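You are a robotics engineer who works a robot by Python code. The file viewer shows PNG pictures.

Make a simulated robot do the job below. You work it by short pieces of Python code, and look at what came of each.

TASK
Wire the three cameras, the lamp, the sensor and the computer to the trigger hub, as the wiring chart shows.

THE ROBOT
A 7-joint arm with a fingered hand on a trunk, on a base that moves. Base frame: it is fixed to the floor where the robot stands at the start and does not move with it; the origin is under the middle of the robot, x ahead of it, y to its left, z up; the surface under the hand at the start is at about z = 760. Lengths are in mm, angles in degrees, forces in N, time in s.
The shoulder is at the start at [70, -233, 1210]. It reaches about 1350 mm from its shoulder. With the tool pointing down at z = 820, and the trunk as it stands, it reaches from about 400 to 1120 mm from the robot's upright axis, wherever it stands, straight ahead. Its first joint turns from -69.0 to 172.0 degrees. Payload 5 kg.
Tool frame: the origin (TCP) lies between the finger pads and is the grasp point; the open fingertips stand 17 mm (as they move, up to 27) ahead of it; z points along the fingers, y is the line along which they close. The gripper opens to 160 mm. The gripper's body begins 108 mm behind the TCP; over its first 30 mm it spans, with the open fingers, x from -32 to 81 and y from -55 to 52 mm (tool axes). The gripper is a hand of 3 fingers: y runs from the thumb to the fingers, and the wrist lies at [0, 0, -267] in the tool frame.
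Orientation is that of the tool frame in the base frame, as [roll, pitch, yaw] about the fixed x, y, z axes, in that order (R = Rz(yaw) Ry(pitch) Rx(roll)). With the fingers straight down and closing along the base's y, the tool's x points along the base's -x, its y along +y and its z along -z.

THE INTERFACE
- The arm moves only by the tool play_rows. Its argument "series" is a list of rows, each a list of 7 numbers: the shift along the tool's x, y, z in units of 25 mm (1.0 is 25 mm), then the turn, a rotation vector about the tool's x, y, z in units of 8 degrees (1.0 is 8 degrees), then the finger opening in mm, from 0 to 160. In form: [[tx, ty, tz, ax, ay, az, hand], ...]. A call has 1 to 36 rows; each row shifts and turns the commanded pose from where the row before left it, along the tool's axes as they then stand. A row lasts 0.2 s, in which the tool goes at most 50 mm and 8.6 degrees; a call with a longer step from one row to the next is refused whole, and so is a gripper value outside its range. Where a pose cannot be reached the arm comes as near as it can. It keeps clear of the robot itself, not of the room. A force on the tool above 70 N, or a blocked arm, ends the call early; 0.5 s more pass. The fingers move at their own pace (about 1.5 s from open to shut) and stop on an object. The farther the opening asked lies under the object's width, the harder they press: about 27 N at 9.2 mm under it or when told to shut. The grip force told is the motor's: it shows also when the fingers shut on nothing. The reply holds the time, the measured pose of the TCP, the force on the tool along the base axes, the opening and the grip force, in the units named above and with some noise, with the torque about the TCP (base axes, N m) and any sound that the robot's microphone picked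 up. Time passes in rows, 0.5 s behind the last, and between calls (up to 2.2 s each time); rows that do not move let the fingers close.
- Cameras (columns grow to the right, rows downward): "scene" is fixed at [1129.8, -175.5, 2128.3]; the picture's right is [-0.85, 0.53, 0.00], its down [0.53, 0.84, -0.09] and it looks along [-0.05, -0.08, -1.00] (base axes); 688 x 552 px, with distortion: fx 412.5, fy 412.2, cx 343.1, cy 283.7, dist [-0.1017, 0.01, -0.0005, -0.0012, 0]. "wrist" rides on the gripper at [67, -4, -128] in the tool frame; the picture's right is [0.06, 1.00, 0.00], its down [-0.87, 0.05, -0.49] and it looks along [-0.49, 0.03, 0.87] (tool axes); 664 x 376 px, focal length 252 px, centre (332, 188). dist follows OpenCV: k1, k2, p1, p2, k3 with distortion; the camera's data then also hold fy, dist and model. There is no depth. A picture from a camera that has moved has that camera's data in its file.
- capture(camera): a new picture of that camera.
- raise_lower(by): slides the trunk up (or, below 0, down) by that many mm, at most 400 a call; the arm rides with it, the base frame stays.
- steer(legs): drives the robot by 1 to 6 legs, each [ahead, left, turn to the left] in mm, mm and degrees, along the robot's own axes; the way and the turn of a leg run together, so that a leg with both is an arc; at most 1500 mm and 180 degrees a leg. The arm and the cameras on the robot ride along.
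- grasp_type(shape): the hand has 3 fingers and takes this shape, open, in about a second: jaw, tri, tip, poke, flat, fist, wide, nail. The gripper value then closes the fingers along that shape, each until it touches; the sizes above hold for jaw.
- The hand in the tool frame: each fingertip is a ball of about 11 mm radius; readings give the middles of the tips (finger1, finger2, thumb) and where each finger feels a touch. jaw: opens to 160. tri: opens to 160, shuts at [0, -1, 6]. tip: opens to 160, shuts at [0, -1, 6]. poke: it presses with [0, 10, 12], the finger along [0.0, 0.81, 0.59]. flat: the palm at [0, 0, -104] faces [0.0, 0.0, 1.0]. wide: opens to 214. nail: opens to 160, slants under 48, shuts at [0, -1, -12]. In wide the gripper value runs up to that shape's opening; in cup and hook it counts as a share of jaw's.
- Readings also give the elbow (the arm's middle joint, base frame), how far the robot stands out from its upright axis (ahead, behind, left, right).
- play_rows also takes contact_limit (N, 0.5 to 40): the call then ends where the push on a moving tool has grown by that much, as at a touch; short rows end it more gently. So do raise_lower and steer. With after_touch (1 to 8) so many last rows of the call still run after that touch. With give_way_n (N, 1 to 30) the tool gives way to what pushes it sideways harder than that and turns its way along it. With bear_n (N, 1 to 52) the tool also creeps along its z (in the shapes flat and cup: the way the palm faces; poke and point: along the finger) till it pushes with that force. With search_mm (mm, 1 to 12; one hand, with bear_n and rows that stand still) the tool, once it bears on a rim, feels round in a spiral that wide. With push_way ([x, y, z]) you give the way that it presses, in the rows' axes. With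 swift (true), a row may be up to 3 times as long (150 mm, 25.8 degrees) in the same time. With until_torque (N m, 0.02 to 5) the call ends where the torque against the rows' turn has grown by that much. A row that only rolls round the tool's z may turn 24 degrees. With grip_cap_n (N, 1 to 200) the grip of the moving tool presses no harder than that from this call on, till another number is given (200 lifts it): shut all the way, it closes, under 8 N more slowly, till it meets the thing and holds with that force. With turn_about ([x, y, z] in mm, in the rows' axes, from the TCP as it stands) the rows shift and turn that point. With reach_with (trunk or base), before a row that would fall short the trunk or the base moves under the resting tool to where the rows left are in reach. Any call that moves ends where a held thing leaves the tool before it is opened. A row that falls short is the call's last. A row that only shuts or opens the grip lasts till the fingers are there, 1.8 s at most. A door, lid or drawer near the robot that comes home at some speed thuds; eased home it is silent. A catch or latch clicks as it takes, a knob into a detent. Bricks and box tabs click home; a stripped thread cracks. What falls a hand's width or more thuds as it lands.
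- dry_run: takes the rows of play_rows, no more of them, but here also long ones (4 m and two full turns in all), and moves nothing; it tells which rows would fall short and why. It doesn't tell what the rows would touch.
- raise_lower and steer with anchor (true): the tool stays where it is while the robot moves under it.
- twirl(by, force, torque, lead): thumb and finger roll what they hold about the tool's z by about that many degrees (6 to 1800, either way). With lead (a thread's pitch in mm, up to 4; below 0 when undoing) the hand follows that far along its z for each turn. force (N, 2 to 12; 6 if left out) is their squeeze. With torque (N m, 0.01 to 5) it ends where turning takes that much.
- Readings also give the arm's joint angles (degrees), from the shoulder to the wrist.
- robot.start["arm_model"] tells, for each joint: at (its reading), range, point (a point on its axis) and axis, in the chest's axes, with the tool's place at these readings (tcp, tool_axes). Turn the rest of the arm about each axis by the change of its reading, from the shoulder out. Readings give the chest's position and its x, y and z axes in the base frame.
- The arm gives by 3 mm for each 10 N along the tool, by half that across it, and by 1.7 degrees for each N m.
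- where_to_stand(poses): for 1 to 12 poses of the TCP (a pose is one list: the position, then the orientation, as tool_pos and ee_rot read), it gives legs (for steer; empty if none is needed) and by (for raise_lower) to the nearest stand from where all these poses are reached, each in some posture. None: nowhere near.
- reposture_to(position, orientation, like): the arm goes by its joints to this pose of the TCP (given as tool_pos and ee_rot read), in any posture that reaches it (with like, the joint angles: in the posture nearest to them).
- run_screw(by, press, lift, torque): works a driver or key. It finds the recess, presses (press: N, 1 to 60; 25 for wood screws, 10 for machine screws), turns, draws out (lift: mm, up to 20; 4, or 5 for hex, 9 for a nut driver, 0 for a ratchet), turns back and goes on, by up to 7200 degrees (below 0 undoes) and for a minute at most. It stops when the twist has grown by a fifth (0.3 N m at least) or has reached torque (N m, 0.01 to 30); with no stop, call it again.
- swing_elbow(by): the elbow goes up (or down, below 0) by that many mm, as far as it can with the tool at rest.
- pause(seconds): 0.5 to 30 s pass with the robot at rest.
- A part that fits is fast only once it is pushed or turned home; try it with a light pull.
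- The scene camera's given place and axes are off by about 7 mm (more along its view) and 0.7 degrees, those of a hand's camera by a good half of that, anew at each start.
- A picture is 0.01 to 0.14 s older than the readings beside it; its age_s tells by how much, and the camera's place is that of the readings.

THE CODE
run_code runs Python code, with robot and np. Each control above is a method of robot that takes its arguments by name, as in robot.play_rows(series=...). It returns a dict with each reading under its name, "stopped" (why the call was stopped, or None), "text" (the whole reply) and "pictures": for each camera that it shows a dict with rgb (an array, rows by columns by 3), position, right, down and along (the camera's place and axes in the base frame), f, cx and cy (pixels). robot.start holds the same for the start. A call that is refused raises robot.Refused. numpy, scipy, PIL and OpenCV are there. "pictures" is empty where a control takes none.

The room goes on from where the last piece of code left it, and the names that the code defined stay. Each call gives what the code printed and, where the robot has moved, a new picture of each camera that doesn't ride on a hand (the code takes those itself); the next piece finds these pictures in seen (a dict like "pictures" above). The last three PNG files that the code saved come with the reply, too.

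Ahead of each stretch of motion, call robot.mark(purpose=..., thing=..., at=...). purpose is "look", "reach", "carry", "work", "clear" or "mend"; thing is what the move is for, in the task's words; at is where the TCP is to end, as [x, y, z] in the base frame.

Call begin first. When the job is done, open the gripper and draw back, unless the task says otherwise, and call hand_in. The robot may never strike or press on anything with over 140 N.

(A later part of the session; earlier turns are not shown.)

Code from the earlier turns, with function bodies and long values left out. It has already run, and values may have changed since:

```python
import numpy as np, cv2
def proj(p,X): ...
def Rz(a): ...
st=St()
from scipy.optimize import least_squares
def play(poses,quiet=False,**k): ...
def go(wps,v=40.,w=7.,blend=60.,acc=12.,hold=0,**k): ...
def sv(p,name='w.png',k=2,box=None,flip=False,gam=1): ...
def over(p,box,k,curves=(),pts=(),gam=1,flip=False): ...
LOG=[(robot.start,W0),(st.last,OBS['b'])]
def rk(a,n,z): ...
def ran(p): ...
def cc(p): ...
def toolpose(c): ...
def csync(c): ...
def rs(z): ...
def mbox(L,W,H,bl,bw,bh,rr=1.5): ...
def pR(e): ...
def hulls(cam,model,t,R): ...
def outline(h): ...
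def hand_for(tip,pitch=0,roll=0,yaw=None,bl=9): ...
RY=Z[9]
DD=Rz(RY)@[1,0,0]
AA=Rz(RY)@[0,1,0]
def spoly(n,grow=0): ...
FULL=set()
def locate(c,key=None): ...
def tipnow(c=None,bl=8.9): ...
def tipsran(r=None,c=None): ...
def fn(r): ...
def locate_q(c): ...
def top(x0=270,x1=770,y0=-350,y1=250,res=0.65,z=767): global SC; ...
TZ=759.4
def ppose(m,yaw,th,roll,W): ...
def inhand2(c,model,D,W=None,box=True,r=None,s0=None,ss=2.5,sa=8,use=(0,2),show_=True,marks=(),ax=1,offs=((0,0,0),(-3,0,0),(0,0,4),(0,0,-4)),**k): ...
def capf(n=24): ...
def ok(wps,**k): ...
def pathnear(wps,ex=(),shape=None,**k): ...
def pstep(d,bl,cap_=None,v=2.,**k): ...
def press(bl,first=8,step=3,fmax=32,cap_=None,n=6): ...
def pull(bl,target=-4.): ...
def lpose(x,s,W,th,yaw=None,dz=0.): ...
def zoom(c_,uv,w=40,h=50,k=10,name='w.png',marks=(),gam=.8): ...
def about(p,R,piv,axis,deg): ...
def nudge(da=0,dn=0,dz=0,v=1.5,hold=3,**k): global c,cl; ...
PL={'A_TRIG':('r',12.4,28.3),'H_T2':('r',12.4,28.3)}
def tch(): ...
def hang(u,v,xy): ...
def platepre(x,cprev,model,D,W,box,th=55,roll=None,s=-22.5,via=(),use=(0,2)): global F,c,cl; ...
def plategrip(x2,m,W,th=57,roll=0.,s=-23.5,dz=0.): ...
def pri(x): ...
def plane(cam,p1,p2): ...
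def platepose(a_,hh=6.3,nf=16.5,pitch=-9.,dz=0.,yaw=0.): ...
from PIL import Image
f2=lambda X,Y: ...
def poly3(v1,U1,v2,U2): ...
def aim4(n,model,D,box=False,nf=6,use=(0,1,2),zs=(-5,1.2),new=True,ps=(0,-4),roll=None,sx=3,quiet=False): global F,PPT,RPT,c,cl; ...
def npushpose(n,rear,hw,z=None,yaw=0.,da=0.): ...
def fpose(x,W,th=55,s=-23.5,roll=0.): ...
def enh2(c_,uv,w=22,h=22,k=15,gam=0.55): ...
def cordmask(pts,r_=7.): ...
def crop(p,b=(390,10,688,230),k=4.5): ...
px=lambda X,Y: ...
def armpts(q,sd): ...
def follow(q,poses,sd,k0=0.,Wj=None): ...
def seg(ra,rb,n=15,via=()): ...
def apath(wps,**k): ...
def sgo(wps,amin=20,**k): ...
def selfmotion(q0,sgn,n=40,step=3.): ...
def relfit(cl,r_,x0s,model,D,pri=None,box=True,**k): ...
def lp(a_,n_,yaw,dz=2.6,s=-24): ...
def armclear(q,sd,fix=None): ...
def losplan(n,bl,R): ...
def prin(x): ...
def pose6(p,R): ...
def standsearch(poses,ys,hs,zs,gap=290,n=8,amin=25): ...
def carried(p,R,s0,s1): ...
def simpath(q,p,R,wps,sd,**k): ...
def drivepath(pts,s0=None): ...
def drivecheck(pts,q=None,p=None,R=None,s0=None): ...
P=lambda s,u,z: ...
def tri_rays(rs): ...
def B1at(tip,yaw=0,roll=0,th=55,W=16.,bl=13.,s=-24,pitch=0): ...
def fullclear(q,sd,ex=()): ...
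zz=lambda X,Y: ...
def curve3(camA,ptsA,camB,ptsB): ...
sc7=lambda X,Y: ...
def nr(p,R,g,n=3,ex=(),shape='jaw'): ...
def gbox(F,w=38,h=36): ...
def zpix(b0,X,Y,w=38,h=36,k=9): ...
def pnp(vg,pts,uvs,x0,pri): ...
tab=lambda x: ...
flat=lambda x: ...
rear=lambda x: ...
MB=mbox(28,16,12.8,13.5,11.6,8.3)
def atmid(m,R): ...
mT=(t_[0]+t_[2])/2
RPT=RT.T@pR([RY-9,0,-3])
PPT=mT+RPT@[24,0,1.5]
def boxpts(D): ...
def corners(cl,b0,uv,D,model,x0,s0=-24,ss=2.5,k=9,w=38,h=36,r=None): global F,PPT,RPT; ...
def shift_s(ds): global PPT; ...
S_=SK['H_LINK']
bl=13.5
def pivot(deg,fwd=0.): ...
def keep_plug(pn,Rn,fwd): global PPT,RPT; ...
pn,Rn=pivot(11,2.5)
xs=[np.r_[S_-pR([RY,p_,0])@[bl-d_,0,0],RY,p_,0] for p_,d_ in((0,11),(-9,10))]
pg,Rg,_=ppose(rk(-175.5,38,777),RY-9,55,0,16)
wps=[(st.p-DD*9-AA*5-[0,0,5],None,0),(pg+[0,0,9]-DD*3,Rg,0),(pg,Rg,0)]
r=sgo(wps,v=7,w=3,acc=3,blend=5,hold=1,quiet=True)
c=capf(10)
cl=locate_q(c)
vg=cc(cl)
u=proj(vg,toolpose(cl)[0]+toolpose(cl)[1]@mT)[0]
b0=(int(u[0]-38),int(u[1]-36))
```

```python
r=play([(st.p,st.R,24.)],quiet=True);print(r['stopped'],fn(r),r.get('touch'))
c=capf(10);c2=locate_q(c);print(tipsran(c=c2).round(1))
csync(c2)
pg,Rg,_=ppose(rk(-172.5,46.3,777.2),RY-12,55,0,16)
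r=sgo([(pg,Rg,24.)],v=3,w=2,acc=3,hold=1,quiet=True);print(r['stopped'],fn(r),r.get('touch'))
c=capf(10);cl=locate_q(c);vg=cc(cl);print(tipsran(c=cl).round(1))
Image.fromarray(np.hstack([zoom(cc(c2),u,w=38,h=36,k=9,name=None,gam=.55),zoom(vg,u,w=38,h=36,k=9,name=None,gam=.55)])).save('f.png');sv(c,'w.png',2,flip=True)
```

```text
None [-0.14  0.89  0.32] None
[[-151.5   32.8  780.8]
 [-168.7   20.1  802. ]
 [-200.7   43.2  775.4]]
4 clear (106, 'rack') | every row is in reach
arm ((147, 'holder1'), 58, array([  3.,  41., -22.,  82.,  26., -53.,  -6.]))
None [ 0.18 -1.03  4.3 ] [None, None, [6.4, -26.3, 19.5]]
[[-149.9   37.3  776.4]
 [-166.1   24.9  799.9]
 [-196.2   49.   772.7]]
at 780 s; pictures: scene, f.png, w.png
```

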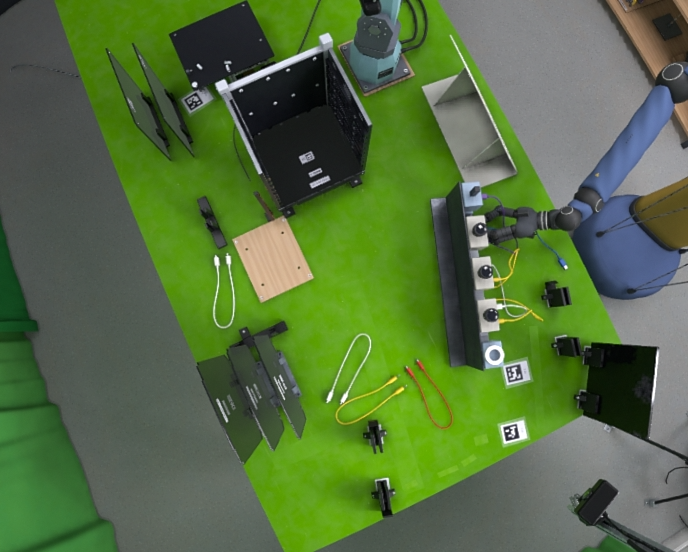

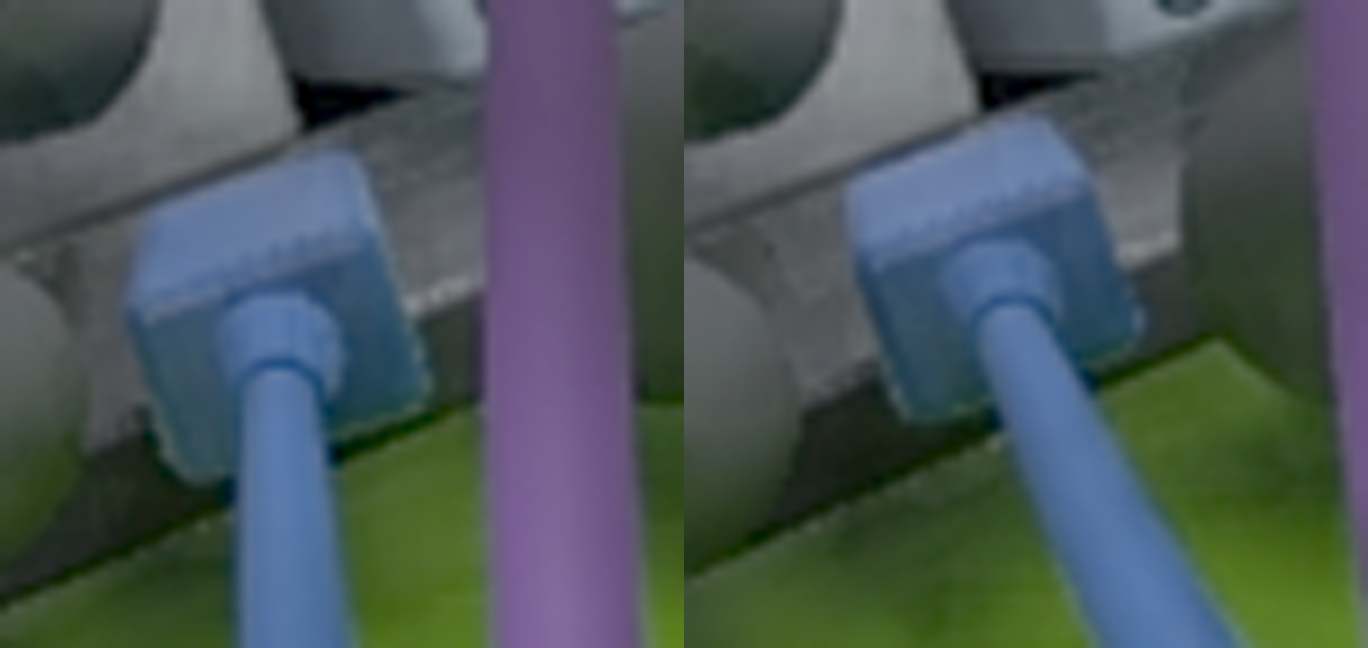

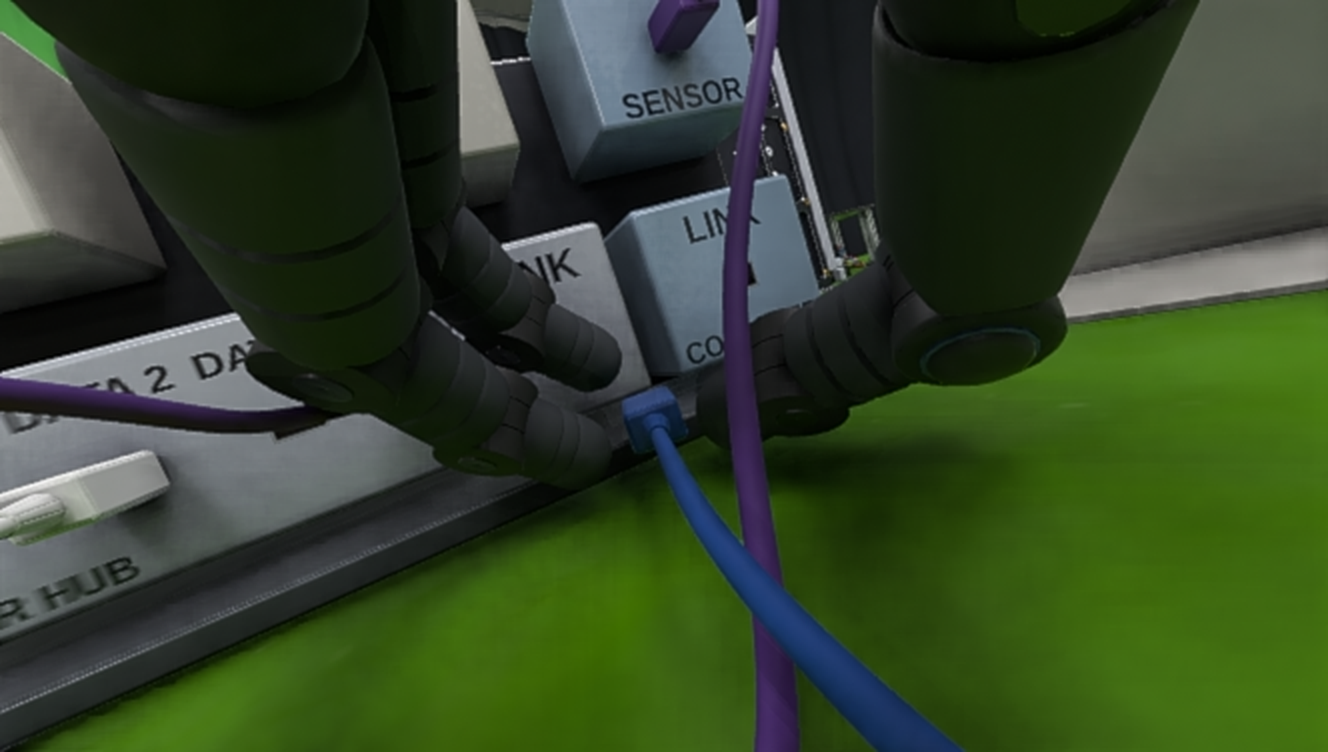

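```python
dplug=pR([RY-12,0,0])[:,0]
r=go([(st.p-dplug*2.8+[0,0,4.0],None,24.)],v=3,acc=3,hold=1,quiet=True);print(r['stopped'],fn(r),r.get('touch'))
c=capf(10);c2=locate_q(c);print(tipsran(c=c2).round(1))
if not r['stopped']:
    r=play([(st.p,st.R,0.)]*2,grip_cap_n=5,quiet=True);print(fn(r),r['finger_force'],r['fingertips'],r.get('touch'))
c=capf(16);cl=locate_q(c);vg=cc(cl);print(tipsran(c=cl).round(1))
Image.fromarray(np.hstack([zoom(cc(c2),u,w=38,h=36,k=9,name=None,gam=.55),zoom(vg,u,w=38,h=36,k=9,name=None,gam=.55)])).save('f.png')
```

```text
None [-1.25  0.05 -0.6 ] None
[[-149.    40.4  782.1]
 [-165.2   27.6  804.4]
 [-197.9   52.7  776.6]]
[-0.21  0.03 -0.1 ] 4.6 [[14.6, 16.8, 6.8], [-15.8, 7.4, 5.4], [0.0, -13.9, 4.1]] [[11.1, 9.6, 5.2], None, [5.6, -5.2, 5.8]]
[[-154.    41.3  780.3]
 [-177.4   32.7  800.1]
 [-187.2   49.   781.6]]
at 782 s; pictures: scene, f.png
```

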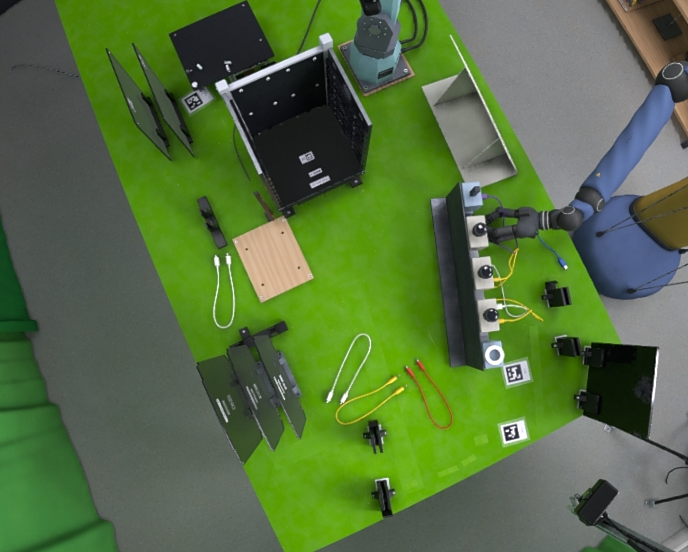

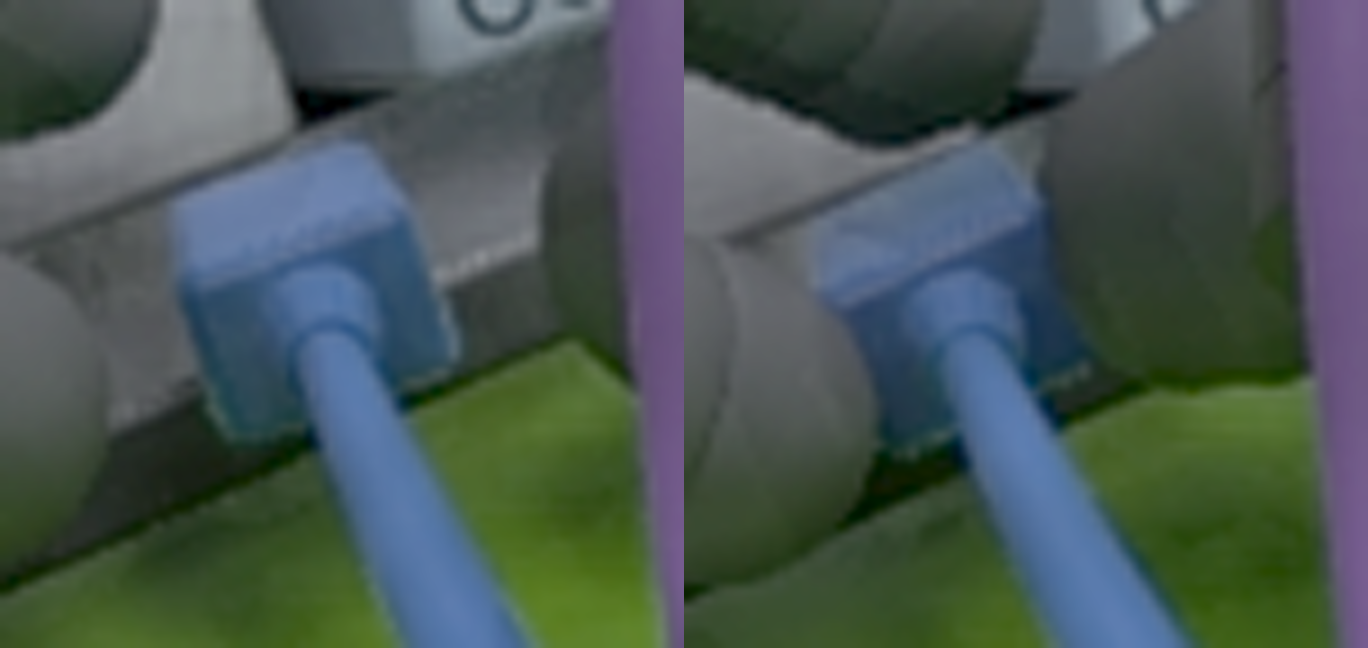

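```python
r_,c_=LOG[-1];cl_=locate_q(c_);v_=cc(cl_);p_,R_=toolpose(cl_);t=np.array(r_['fingertips']);m_=p_+R_@(t[0]+t[2])/2
u_=proj(v_,p_+R_@mT)[0];b_=(int(u_[0]-38),int(u_[1]-36));uv=dict(TL=(172,345),TR=(397,232),BR=(467,383),BL=(228,500),FL=(135,213),FR=(318,127))
def f(y):
    x=y[:6];P=boxpts([28,y[6],y[7]]);X=x[:3]+np.array([P[a] for a in uv])@pR(x[3:]).T
    return np.r_[((proj(v_,X)-np.array([zpix(b_,*q) for q in uv.values()]))/.4).ravel(),((pR(x[3:]).T@(m_-x[:3]))[0]+14)/.3]
so=least_squares(f,np.r_[rk(-162,36,811),RY,0,0,15,12]);y=so.x;print(ran(y[:3]),y[3:6]-[RY,0,0],y[6:],so.fun.round(1))
DBe=np.array([28,y[6],y[7],13.3,11.4,8.2]);MBe=mbox(*DBe)
b0=(int(u[0]-38),int(u[1]-36));pT,RT=toolpose(cl);t=np.array(st.last['fingertips']);m_=pT+RT@(t[0]+t[2])/2
x=corners(c2,b0,dict(TL=(193,290),TR=(412,212),BR=(462,365),BL=(228,449),FL=(170,205),FR=(357,138)),DBe,MBe,np.r_[m_+DD*24,RY-12,3,0],ss=20)
x=corners(cl,b0,dict(TL=(153,312),TR=(363,213),BR=(418,362),BL=(205,462),FL=(125,225),FR=(305,138)),DBe,MBe,x,ss=20)
```

```text
[-162.06   35.75  814.78] [ 0.39  0.22 -0.94] [15.39 10.9 ] [ 1.9  0.2 -0.2 -0.9  0.7 -0.8 -2.5  1.7  1.5 -0.6 -1.3  0.4  0. ]
res 2.31 [-177.65   25.24  781.48] [-16.2   -1.84   0.59]
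balls [[-22.3, 18.1, -0.8], [-6.8, -1.7, 18.7], [-20.3, -15.9, 0.8]]
res 2.09 [-175.42   21.26  781.63] [-14.67  -2.73  -4.55]
balls [[-24.9, 15.6, 1.1], [-9.7, -6.3, 18.5], [-23.9, -18.4, -0.4]]
at 782 s; pictures: f.png
```

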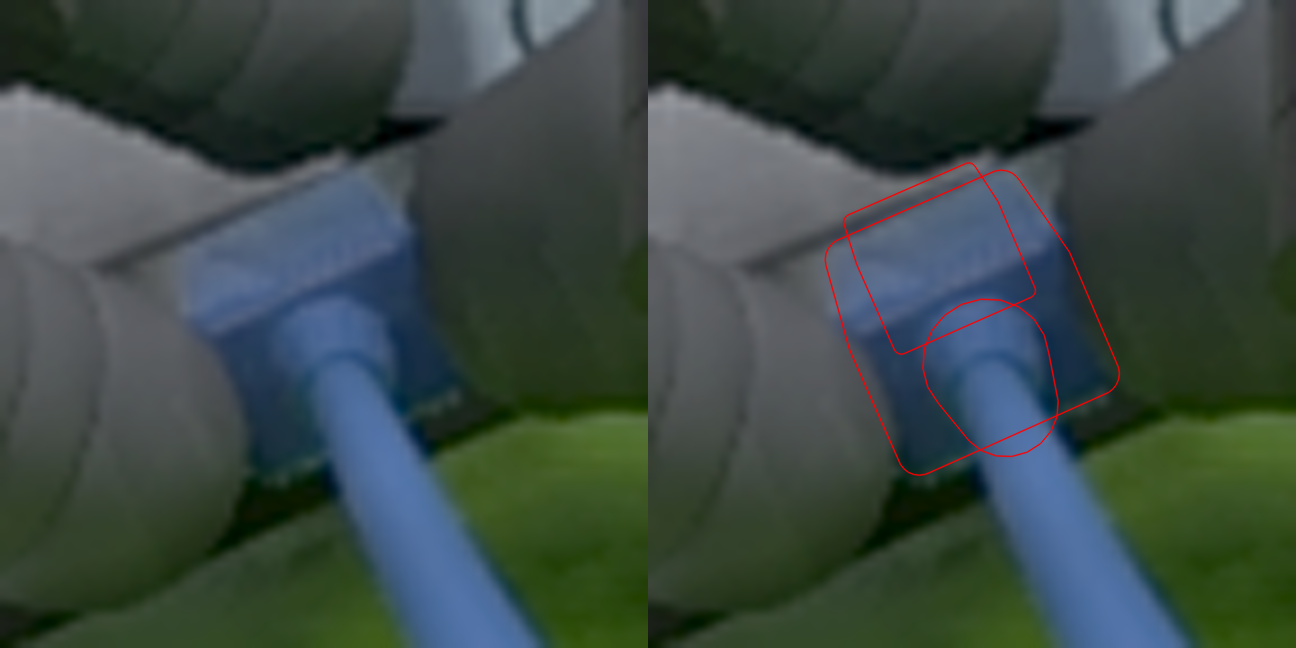

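```python
DB=np.array([28,15.4,12.2,13.3,11.4,8.2]);MB=mbox(*DB);bl=13.3
x[4]=0.5;x[2]-=1.2;RPT,PPT=RT.T@pR(x[3:]),RT.T@(x[:3]-pT);csync(cl)
robot.mark(purpose='carry',thing='blue lead to HUB LINK',at=hand_for(S_-DD*10,bl=bl)[0].tolist())
p1,R1=hand_for(S_-DD*9-AA*1-[0,0,1.5],bl=bl)
wps=[(st.p+[0,0,7]-DD*3,None,0),(p1-AA*6-[0,0,8]-DD*3,R1,0),(p1,R1,0)]
print(pathnear(wps,v=7,w=3),np.degrees(np.arccos(-R1[2,2])))
r=sgo(wps,v=7,w=3,acc=3,blend=6,hold=3,grip_cap_n=9);print(r['fingertips'],r.get('touch'))
c=capf(20);LOG.append((st.last,c));sv(c,'w.png',2,flip=True);cl=locate(c);vg=cc(cl)
F=inhand2(cl,MB,DB,s0=-24.5,ss=1,marks=proj(vg,spoly('H_LINK'))[:-1],rngs=(2.5,1.5,1.2,1.0))
u=proj(vg,toolpose(cl)[0]+toolpose(cl)[1]@mT)[0];b0=(int(u[0]-26),int(u[1]-22))
Image.fromarray(zoom(vg,np.array(u)+[0,2],w=26,h=24,k=18,name=None,gam=.55)).save('f2.png')
```

```text
[('H_SENS', (5.7, 'f11.0')), ('plate', (15.4, 'f10.0')), ('table', (15.6, 'thnail')), ('hub', (22.9, 'f2nail'))] 56.10144439788661
10 clear (101, 'chart') | every row is in reach
arm ((140, 'chart'), 57, array([ -4.,  45., -15.,  87.,  10., -40.,   0.]))
t 784.9 pos [557.9, -191.3, 816.6] rot [141.8, 45.1, 114.5] F [-0.3, -0.5, -0.5] M [-0.03, -0.01, 0.0] w 4.3 gf 9.7 stop None
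[[14.6, 16.8, 6.8], [-15.0, 6.0, 3.9], [-0.4, -13.4, 4.8]] [[11.2, 9.5, 6.4], [-8.7, 1.5, 15.6], [4.0, -3.8, 6.2]]
sockets ['B_DATA', 'H_D3'] shift [-0.16 -0.43 -1.31  0.03 -0.    0.05] res 0.08647263416034436
sc 22 a,n,z [-160.05   22.27  809.87] ypr [ 1.78 -1.73 -1.46] sd [0.81 0.44 0.18 0.38 0.35 0.94] moved [ 1.48  0.72 -0.28] [ 1.57 -1.46 -1.68]
 touches in plug [[-25.7, 7.6, 1.5], [-24.5, -7.5, 0.5]] balls [[-25.9, 15.6, 2.3], [-13.9, -8.3, 19.2], [-25.0, -18.1, -0.0]]
at 785 s; pictures: scene, w.png, f.png, f2.png
```

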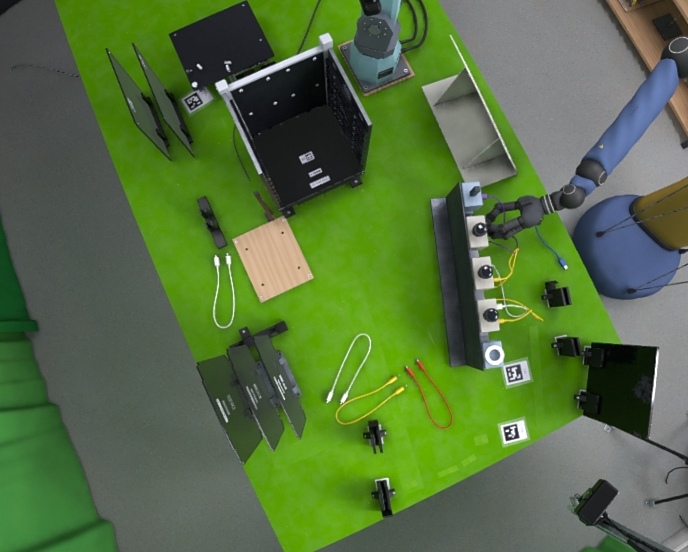

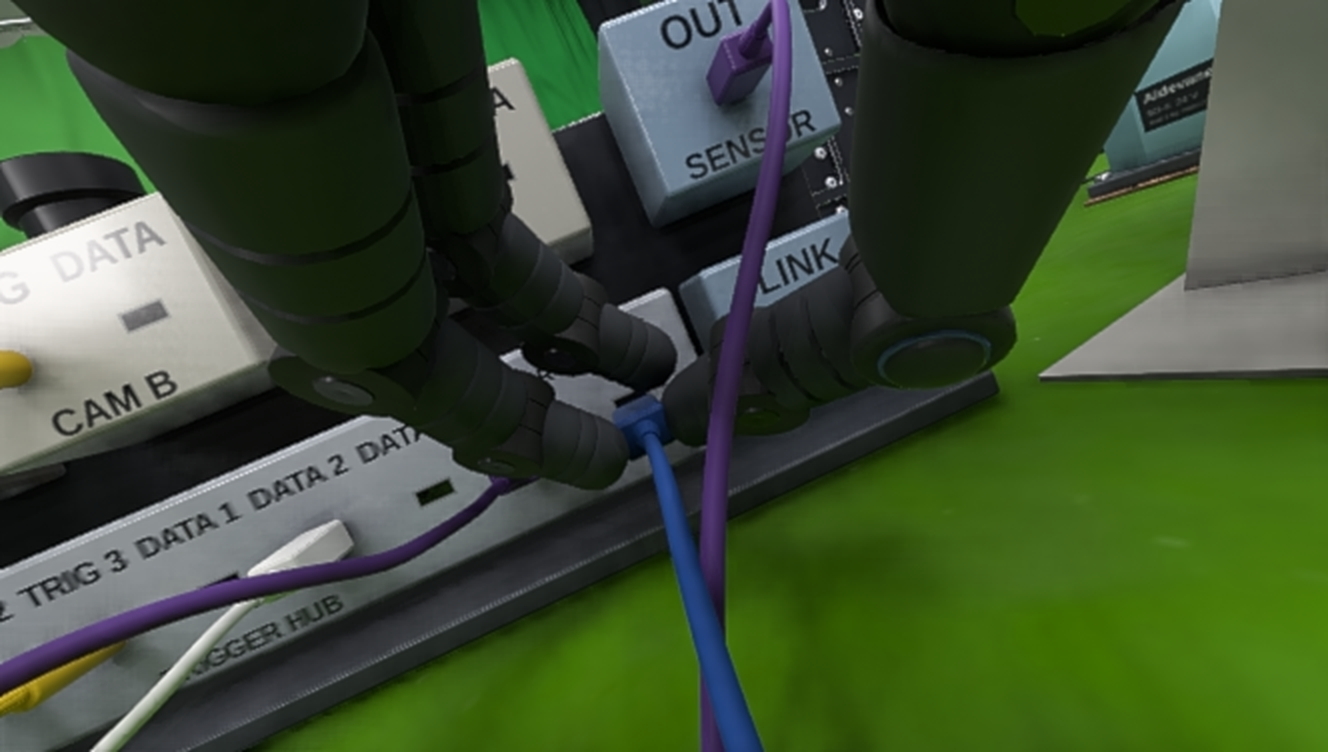

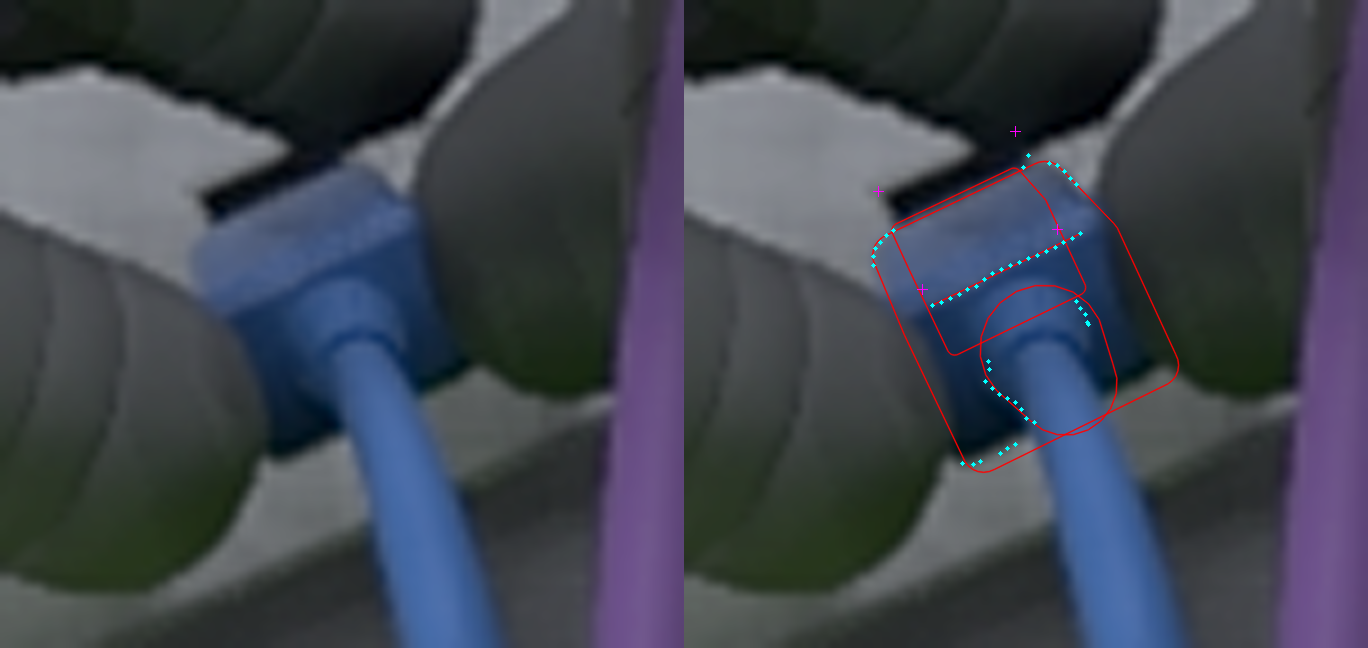

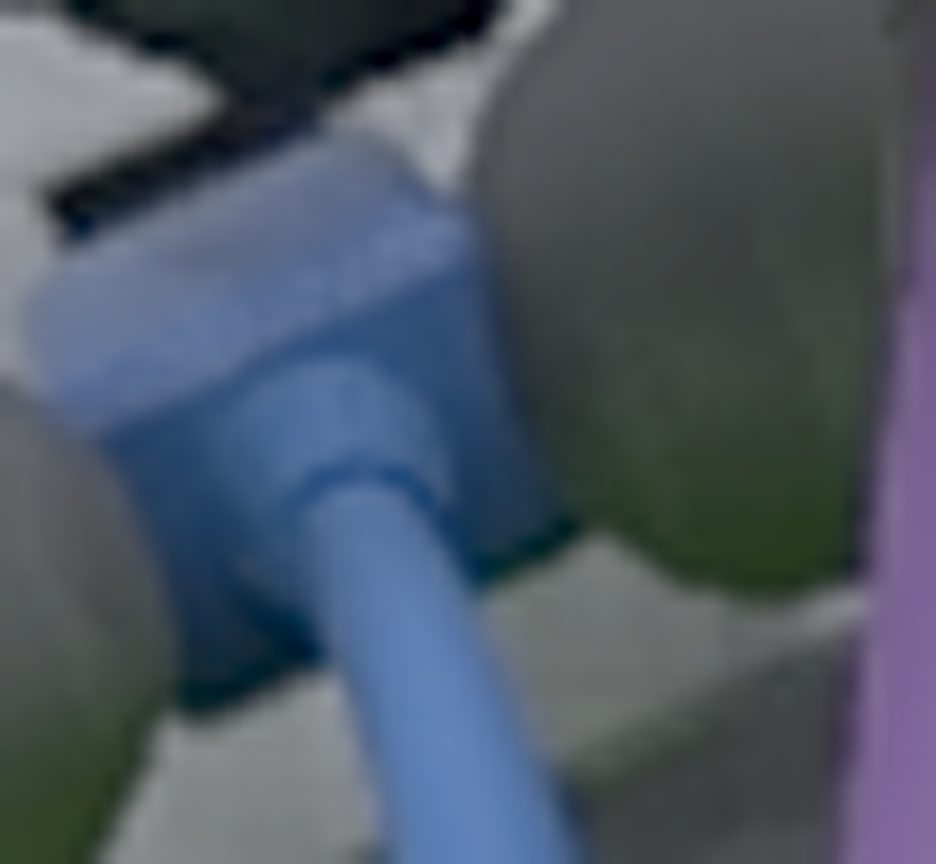

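```python
RPT,PPT=F['RPT'],F['PPT'];csync(cl)
robot.mark(purpose='work',thing='blue lead into HUB LINK',at=hand_for(S_+DD*13.3,bl=bl)[0].tolist())
d0=-AA*0.6+[0,0,0.9]
r=go([(st.p+d0+DD*4,None,0),(st.p+d0+DD*17,None,0)],v=2.5,acc=2,blend=2,hold=2,contact_limit=6,quiet=True)
c=capf(10);cl=locate(c);vg=cc(cl);sv(c,'w.png',2,flip=True)
print(r['stopped'],'F',fn(r),'depth',ran(tipnow(cl,bl))-ran(S_),r['fingertips'],r.get('touch'),r.get('heard'),tipsran(c=cl).round(1))
Image.fromarray(zoom(vg,np.array(u)+[0,2],w=26,h=24,k=14,name=None,gam=.55,marks=proj(vg,spoly('H_LINK'))[:-1])).save('f.png')
```

```text
sockets ['H_D3'] shift [ 1.25 -0.03 -0.42  0.    0.02  0.  ] res 0.01206228021305833
None F [-0.5   3.3   1.15] depth [-0.97 -5.52  0.3 ] [[14.5, 16.2, 5.9], [-15.0, 4.6, 4.7], [-0.4, -13.4, 4.8]] [[11.1, 8.8, 4.9], [-9.5, 3.1, 16.6], [3.3, -5.5, 6.0]] None [[-147.5   35.   812.6]
 [-171.    21.5  829.1]
 [-180.5   32.2  810.9]]
at 787 s; pictures: scene, w.png, f.png
```

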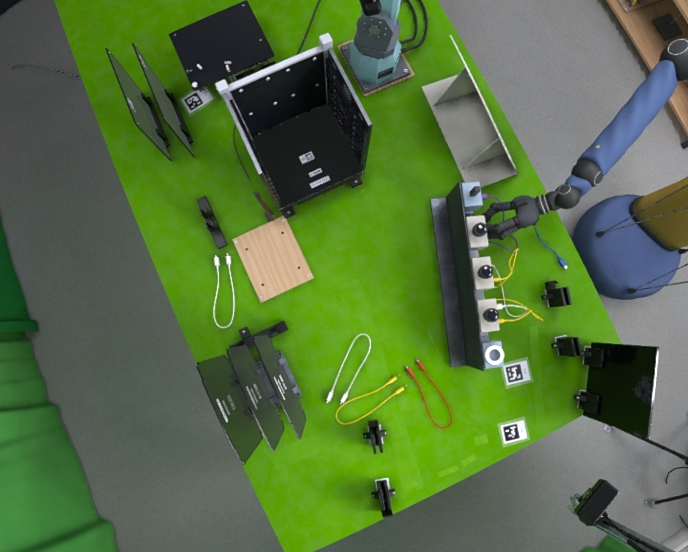

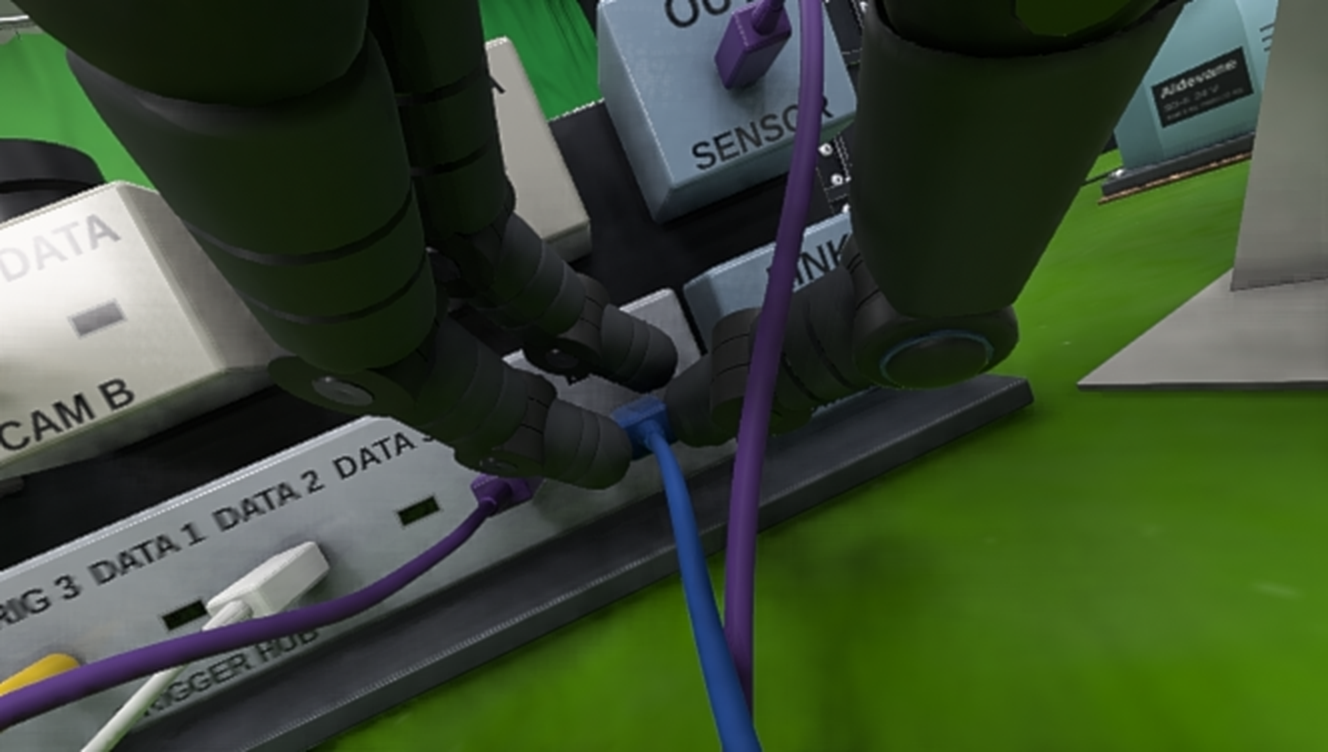

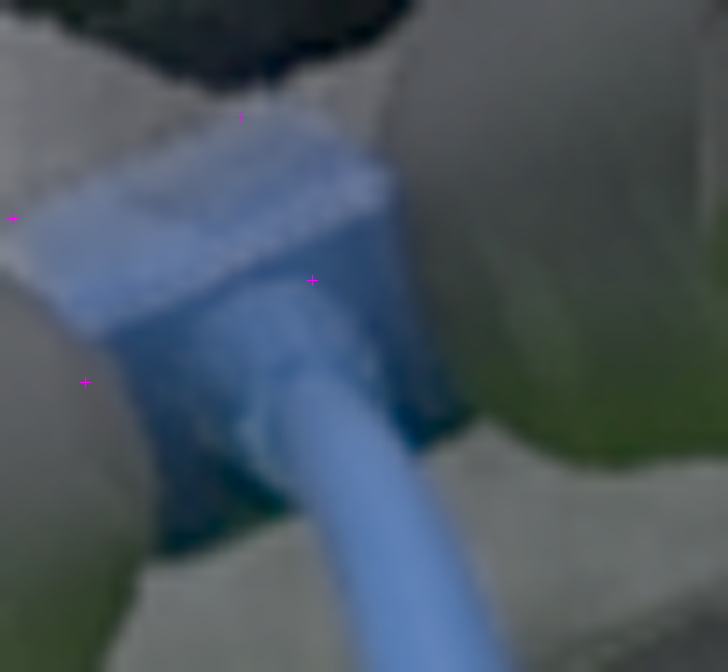

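```python
c=nudge(da=2.2,dn=2.5,dz=0.3,v=1.5);vg=cc(cl);print(tipsran(c=cl).round(1),ran(tipnow(cl,bl))-ran(S_))
Image.fromarray(zoom(vg,np.array(u)+[0,2],w=26,h=24,k=14,name=None,gam=.55,marks=proj(vg,spoly('H_LINK'))[:-1])).save('f.png')
```

```text
t 788.6 F [-2.   4.2  1.4] gf 9.6 tcp [-166.7   30.4  819. ] cmd [-165.9   29.3  819. ] [[12.2, 8.2, 5.6], [-9.0, 1.9, 16.8], [4.0, -5.2, 6.1]] None
[[-145.1   31.   812.5]
 [-168.1   17.8  829.1]
 [-178.3   28.3  810.1]] [ 1.35 -9.41  0.2 ]
at 789 s; pictures: scene, f.png
```

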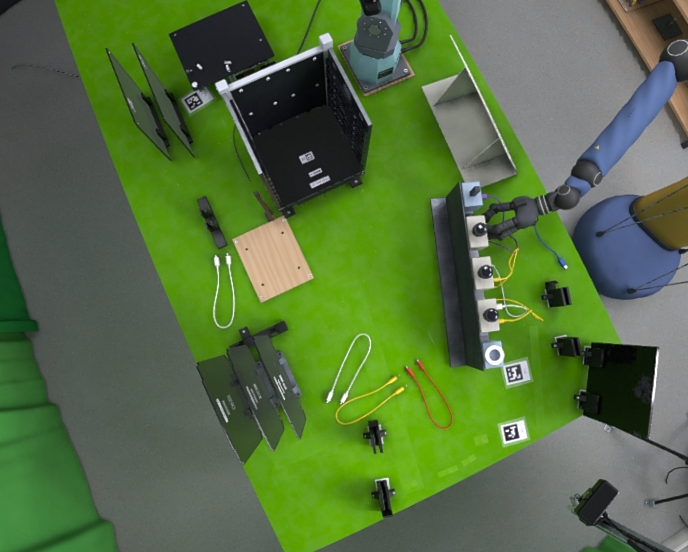

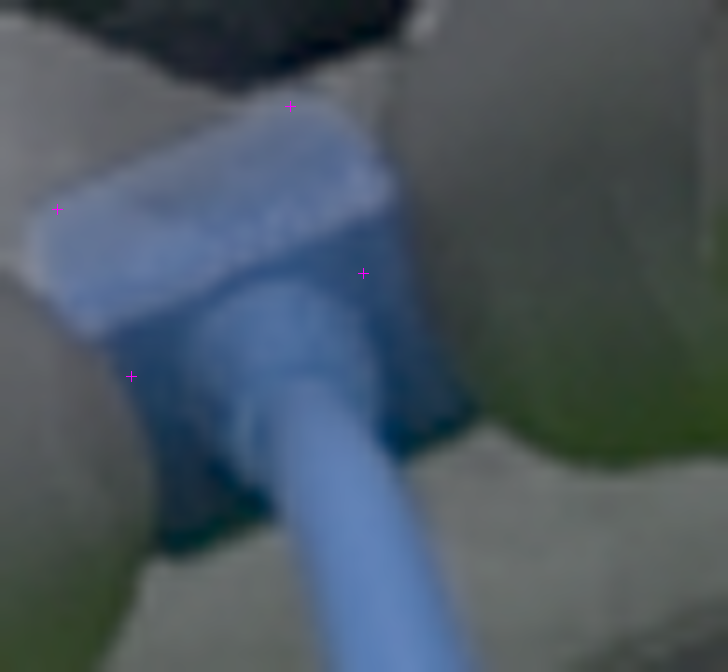

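```python
st.p=st.p+0
r=go([(st.p-AA*0.6+[0,0,0.4]+DD*2,None,0)],v=2,acc=2,quiet=True,grip_cap_n=18)
cs=press(bl,first=4,step=2.5,fmax=15,n=3)
c=cs[-1];cl=locate_q(c);vg=cc(cl);print(tipsran(c=cl).round(1))
Image.fromarray(zoom(vg,np.array(u)+[0,2],w=26,h=24,k=14,name=None,gam=.55,marks=proj(vg,spoly('H_LINK'))[:-1])).save('f.png');sv(c,'w.png',2,flip=True)
```

```text
t 790.5 F [-2.3 11.1 -0.5] gf 18.2 depth [  1.2 -12.6  -1.1] f2 [-172.    17.   827.3] [[12.4, 10.2, 5.4], None, [2.7, -4.5, 4.7]] None
t 792.0 F [-2.1 10.2  0.1] gf 18.3 depth [  0.7 -14.2  -0.6] f2 [-172.6   15.4  827.8] [[12.2, 10.6, 4.5], None, [2.7, -4.5, 5.0]] snap
[[-145.9   26.3  811.9]
 [-172.6   15.4  827.8]
 [-177.7   24.7  811. ]]
at 792 s; pictures: scene, f.png, w.png
```

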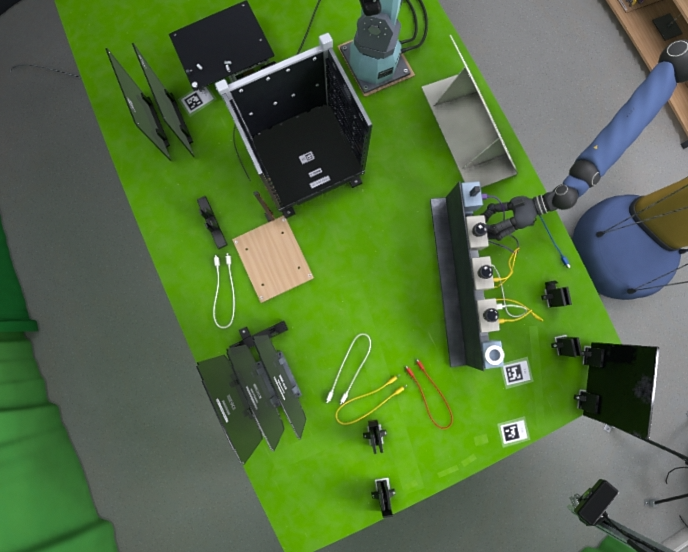

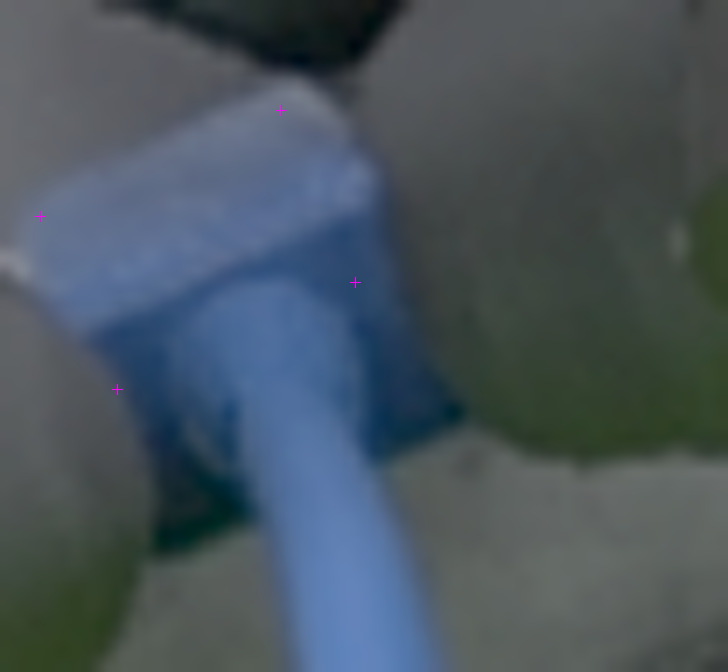

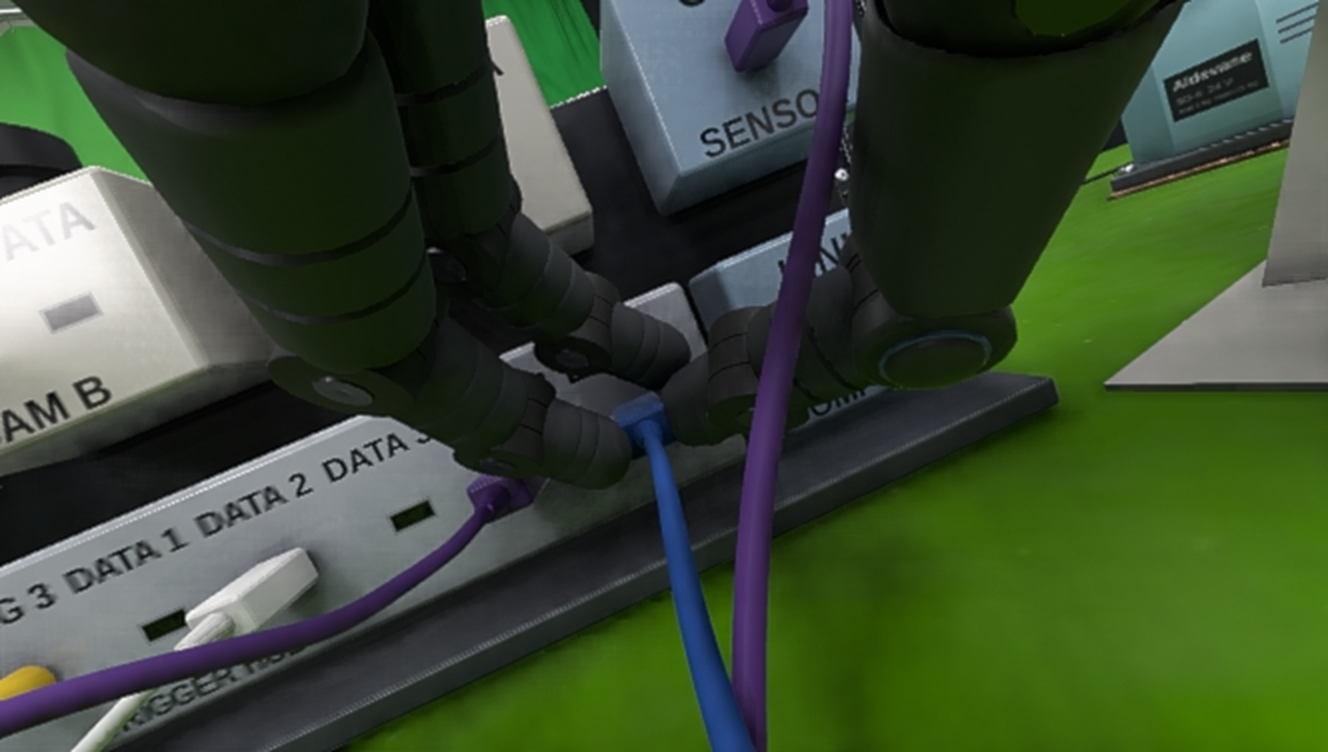

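```python
FULL.add('H_LINK');PL['H_LINK']=('b',15.6,28,12.4);PL['PC']=PL['H_LINK']
c=pull(bl,-3.5)
robot.mark(purpose='clear',thing='blue lead',at=rk(-160,120,900).tolist())
r=play([(st.p+DD*1.0,st.R,15.)],quiet=True);print(fn(r),r.get('touch'),r.get('heard'))
r=sgo([(st.p-DD*14+[0,0,3],None,19),(st.p-DD*40+[0,0,28],None,22)],v=10,acc=4,blend=6,hold=1,quiet=True);print(r['stopped'],r.get('heard'))
c=capf(8);cl=locate(c);sv(c,'w.png',2,flip=True);top(250,750,-350,250,0.6)
```

```text
t 792.9 F [-0.9 -3.5 -0.5] gf 17.6 depth [  0.1 -12.9   0.1] f2 [-173.    16.8  828.5] [[11.7, 9.2, 5.1], None, [2.7, -3.8, 5.2]] None
[ 1.16 -0.31 -0.4 ] None None
7 clear (96, 'rack') | every row is in reach
arm ((129, 'chart'), 51, array([ -7.,  47., -13.,  93.,  10., -43.,   1.]))
None None
sockets ['H_D1', 'H_D3'] shift [ 0.71 -0.93  0.8   0.   -0.01  0.01] res 0.057226991724704135
at 796 s; pictures: scene, w.png, o.png
```

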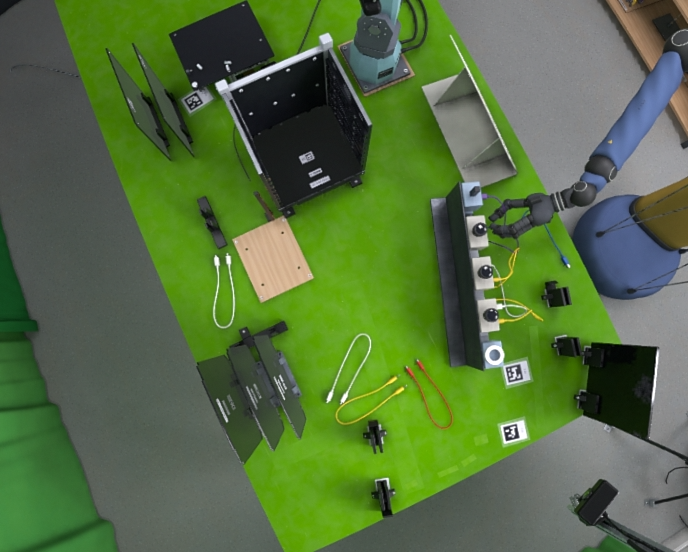

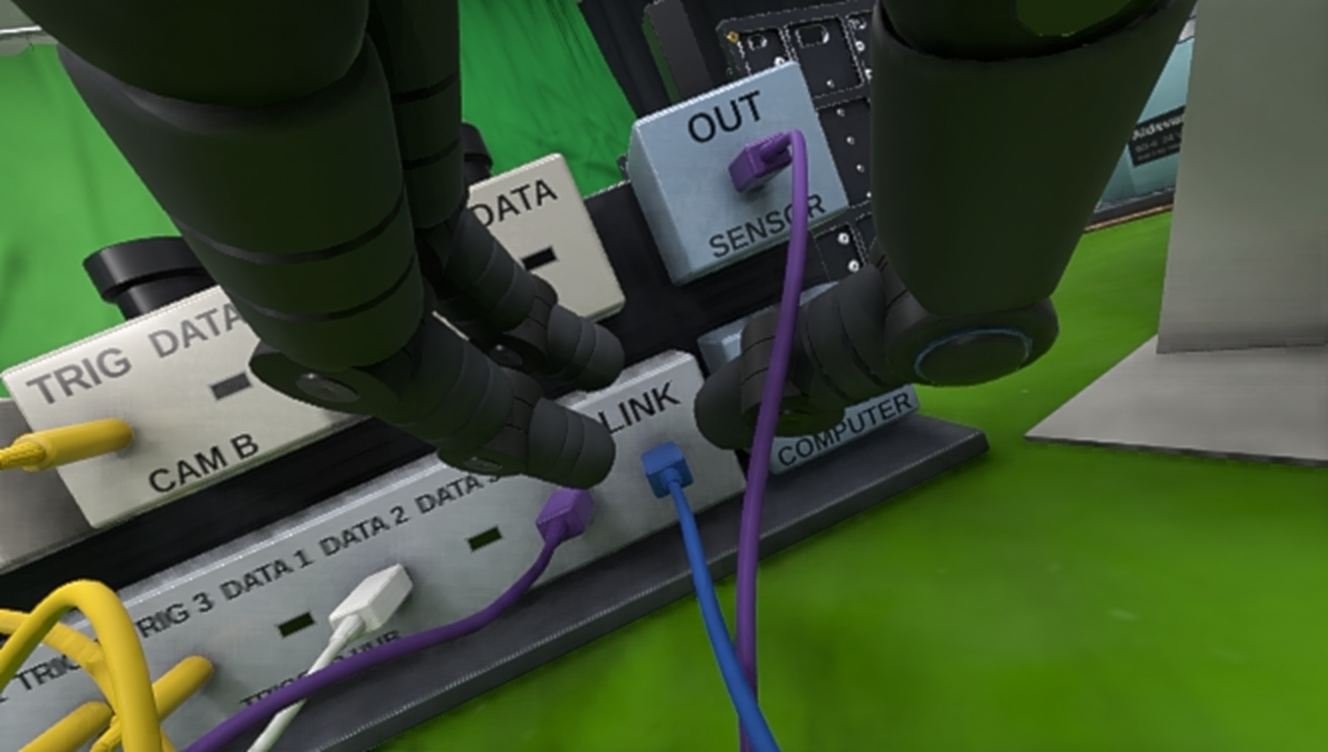

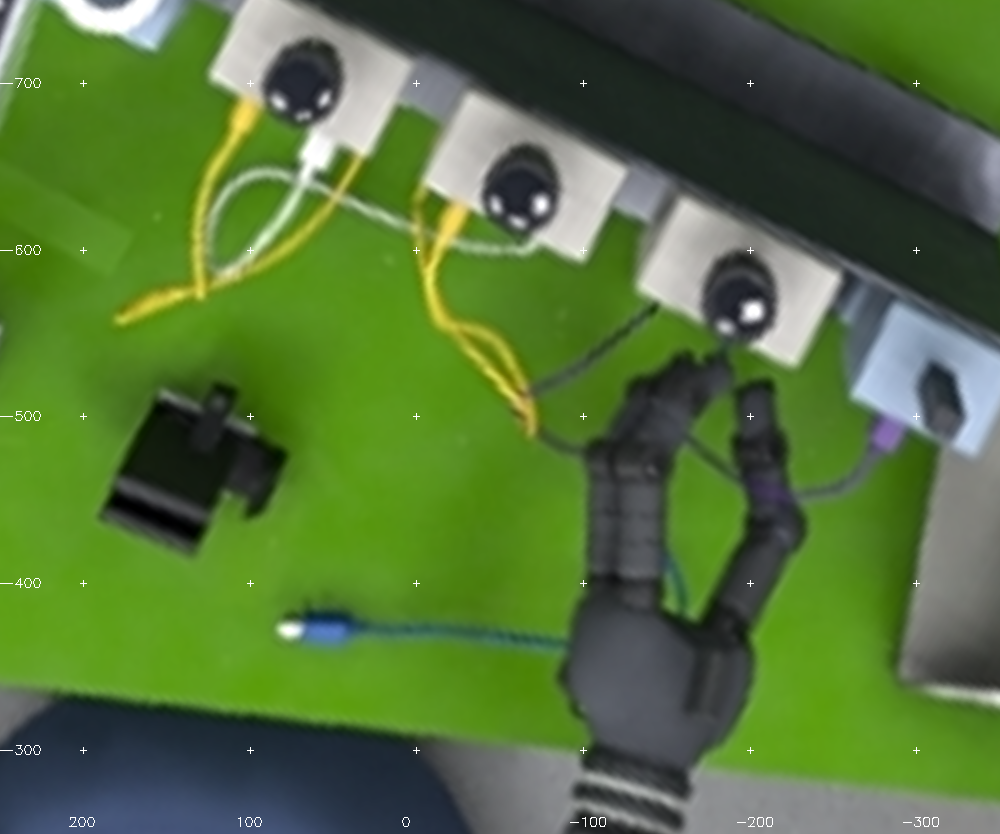

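```python
xb=np.r_[373,68,TZ+6.2,90,0,0]
pg,Rg=lpose(xb,-24,15.6,50,dz=3)
robot.mark(purpose='reach',thing='blue lead',at=pg.tolist())
wps=[(rk(-160,125,905),None,26),(np.array([400,-40,915.]),Rz(-45)@Rg,34),(pg+[0,-14,62],Rg,36)]
print(pathnear(wps,v=25),ok(wps,v=25),apath(wps,v=25))
wps2=wps+[(pg,Rg,26)];print(ok(wps2,v=25),apath(wps2,v=25))
```

```text
21 clear (112, 'chart') | every row is in reach
[('H_LINK', (37.6, 'thnail')), ('H_SENS', (44.5, 'f1nail')), ('tops', (48.7, 'f2nail')), ('table', (62.0, 'thnail'))] True ((102, 'chart'), 29, array([ 18.,  63., -40.,  82., -55.,  26., -51.]))
24 clear (108, 'chart') | every row is in reach
True ((90, 'chart'), 29, array([ 19.,  58., -43.,  75., -54.,  25., -56.]))
at 796 s; pictures: scene
```

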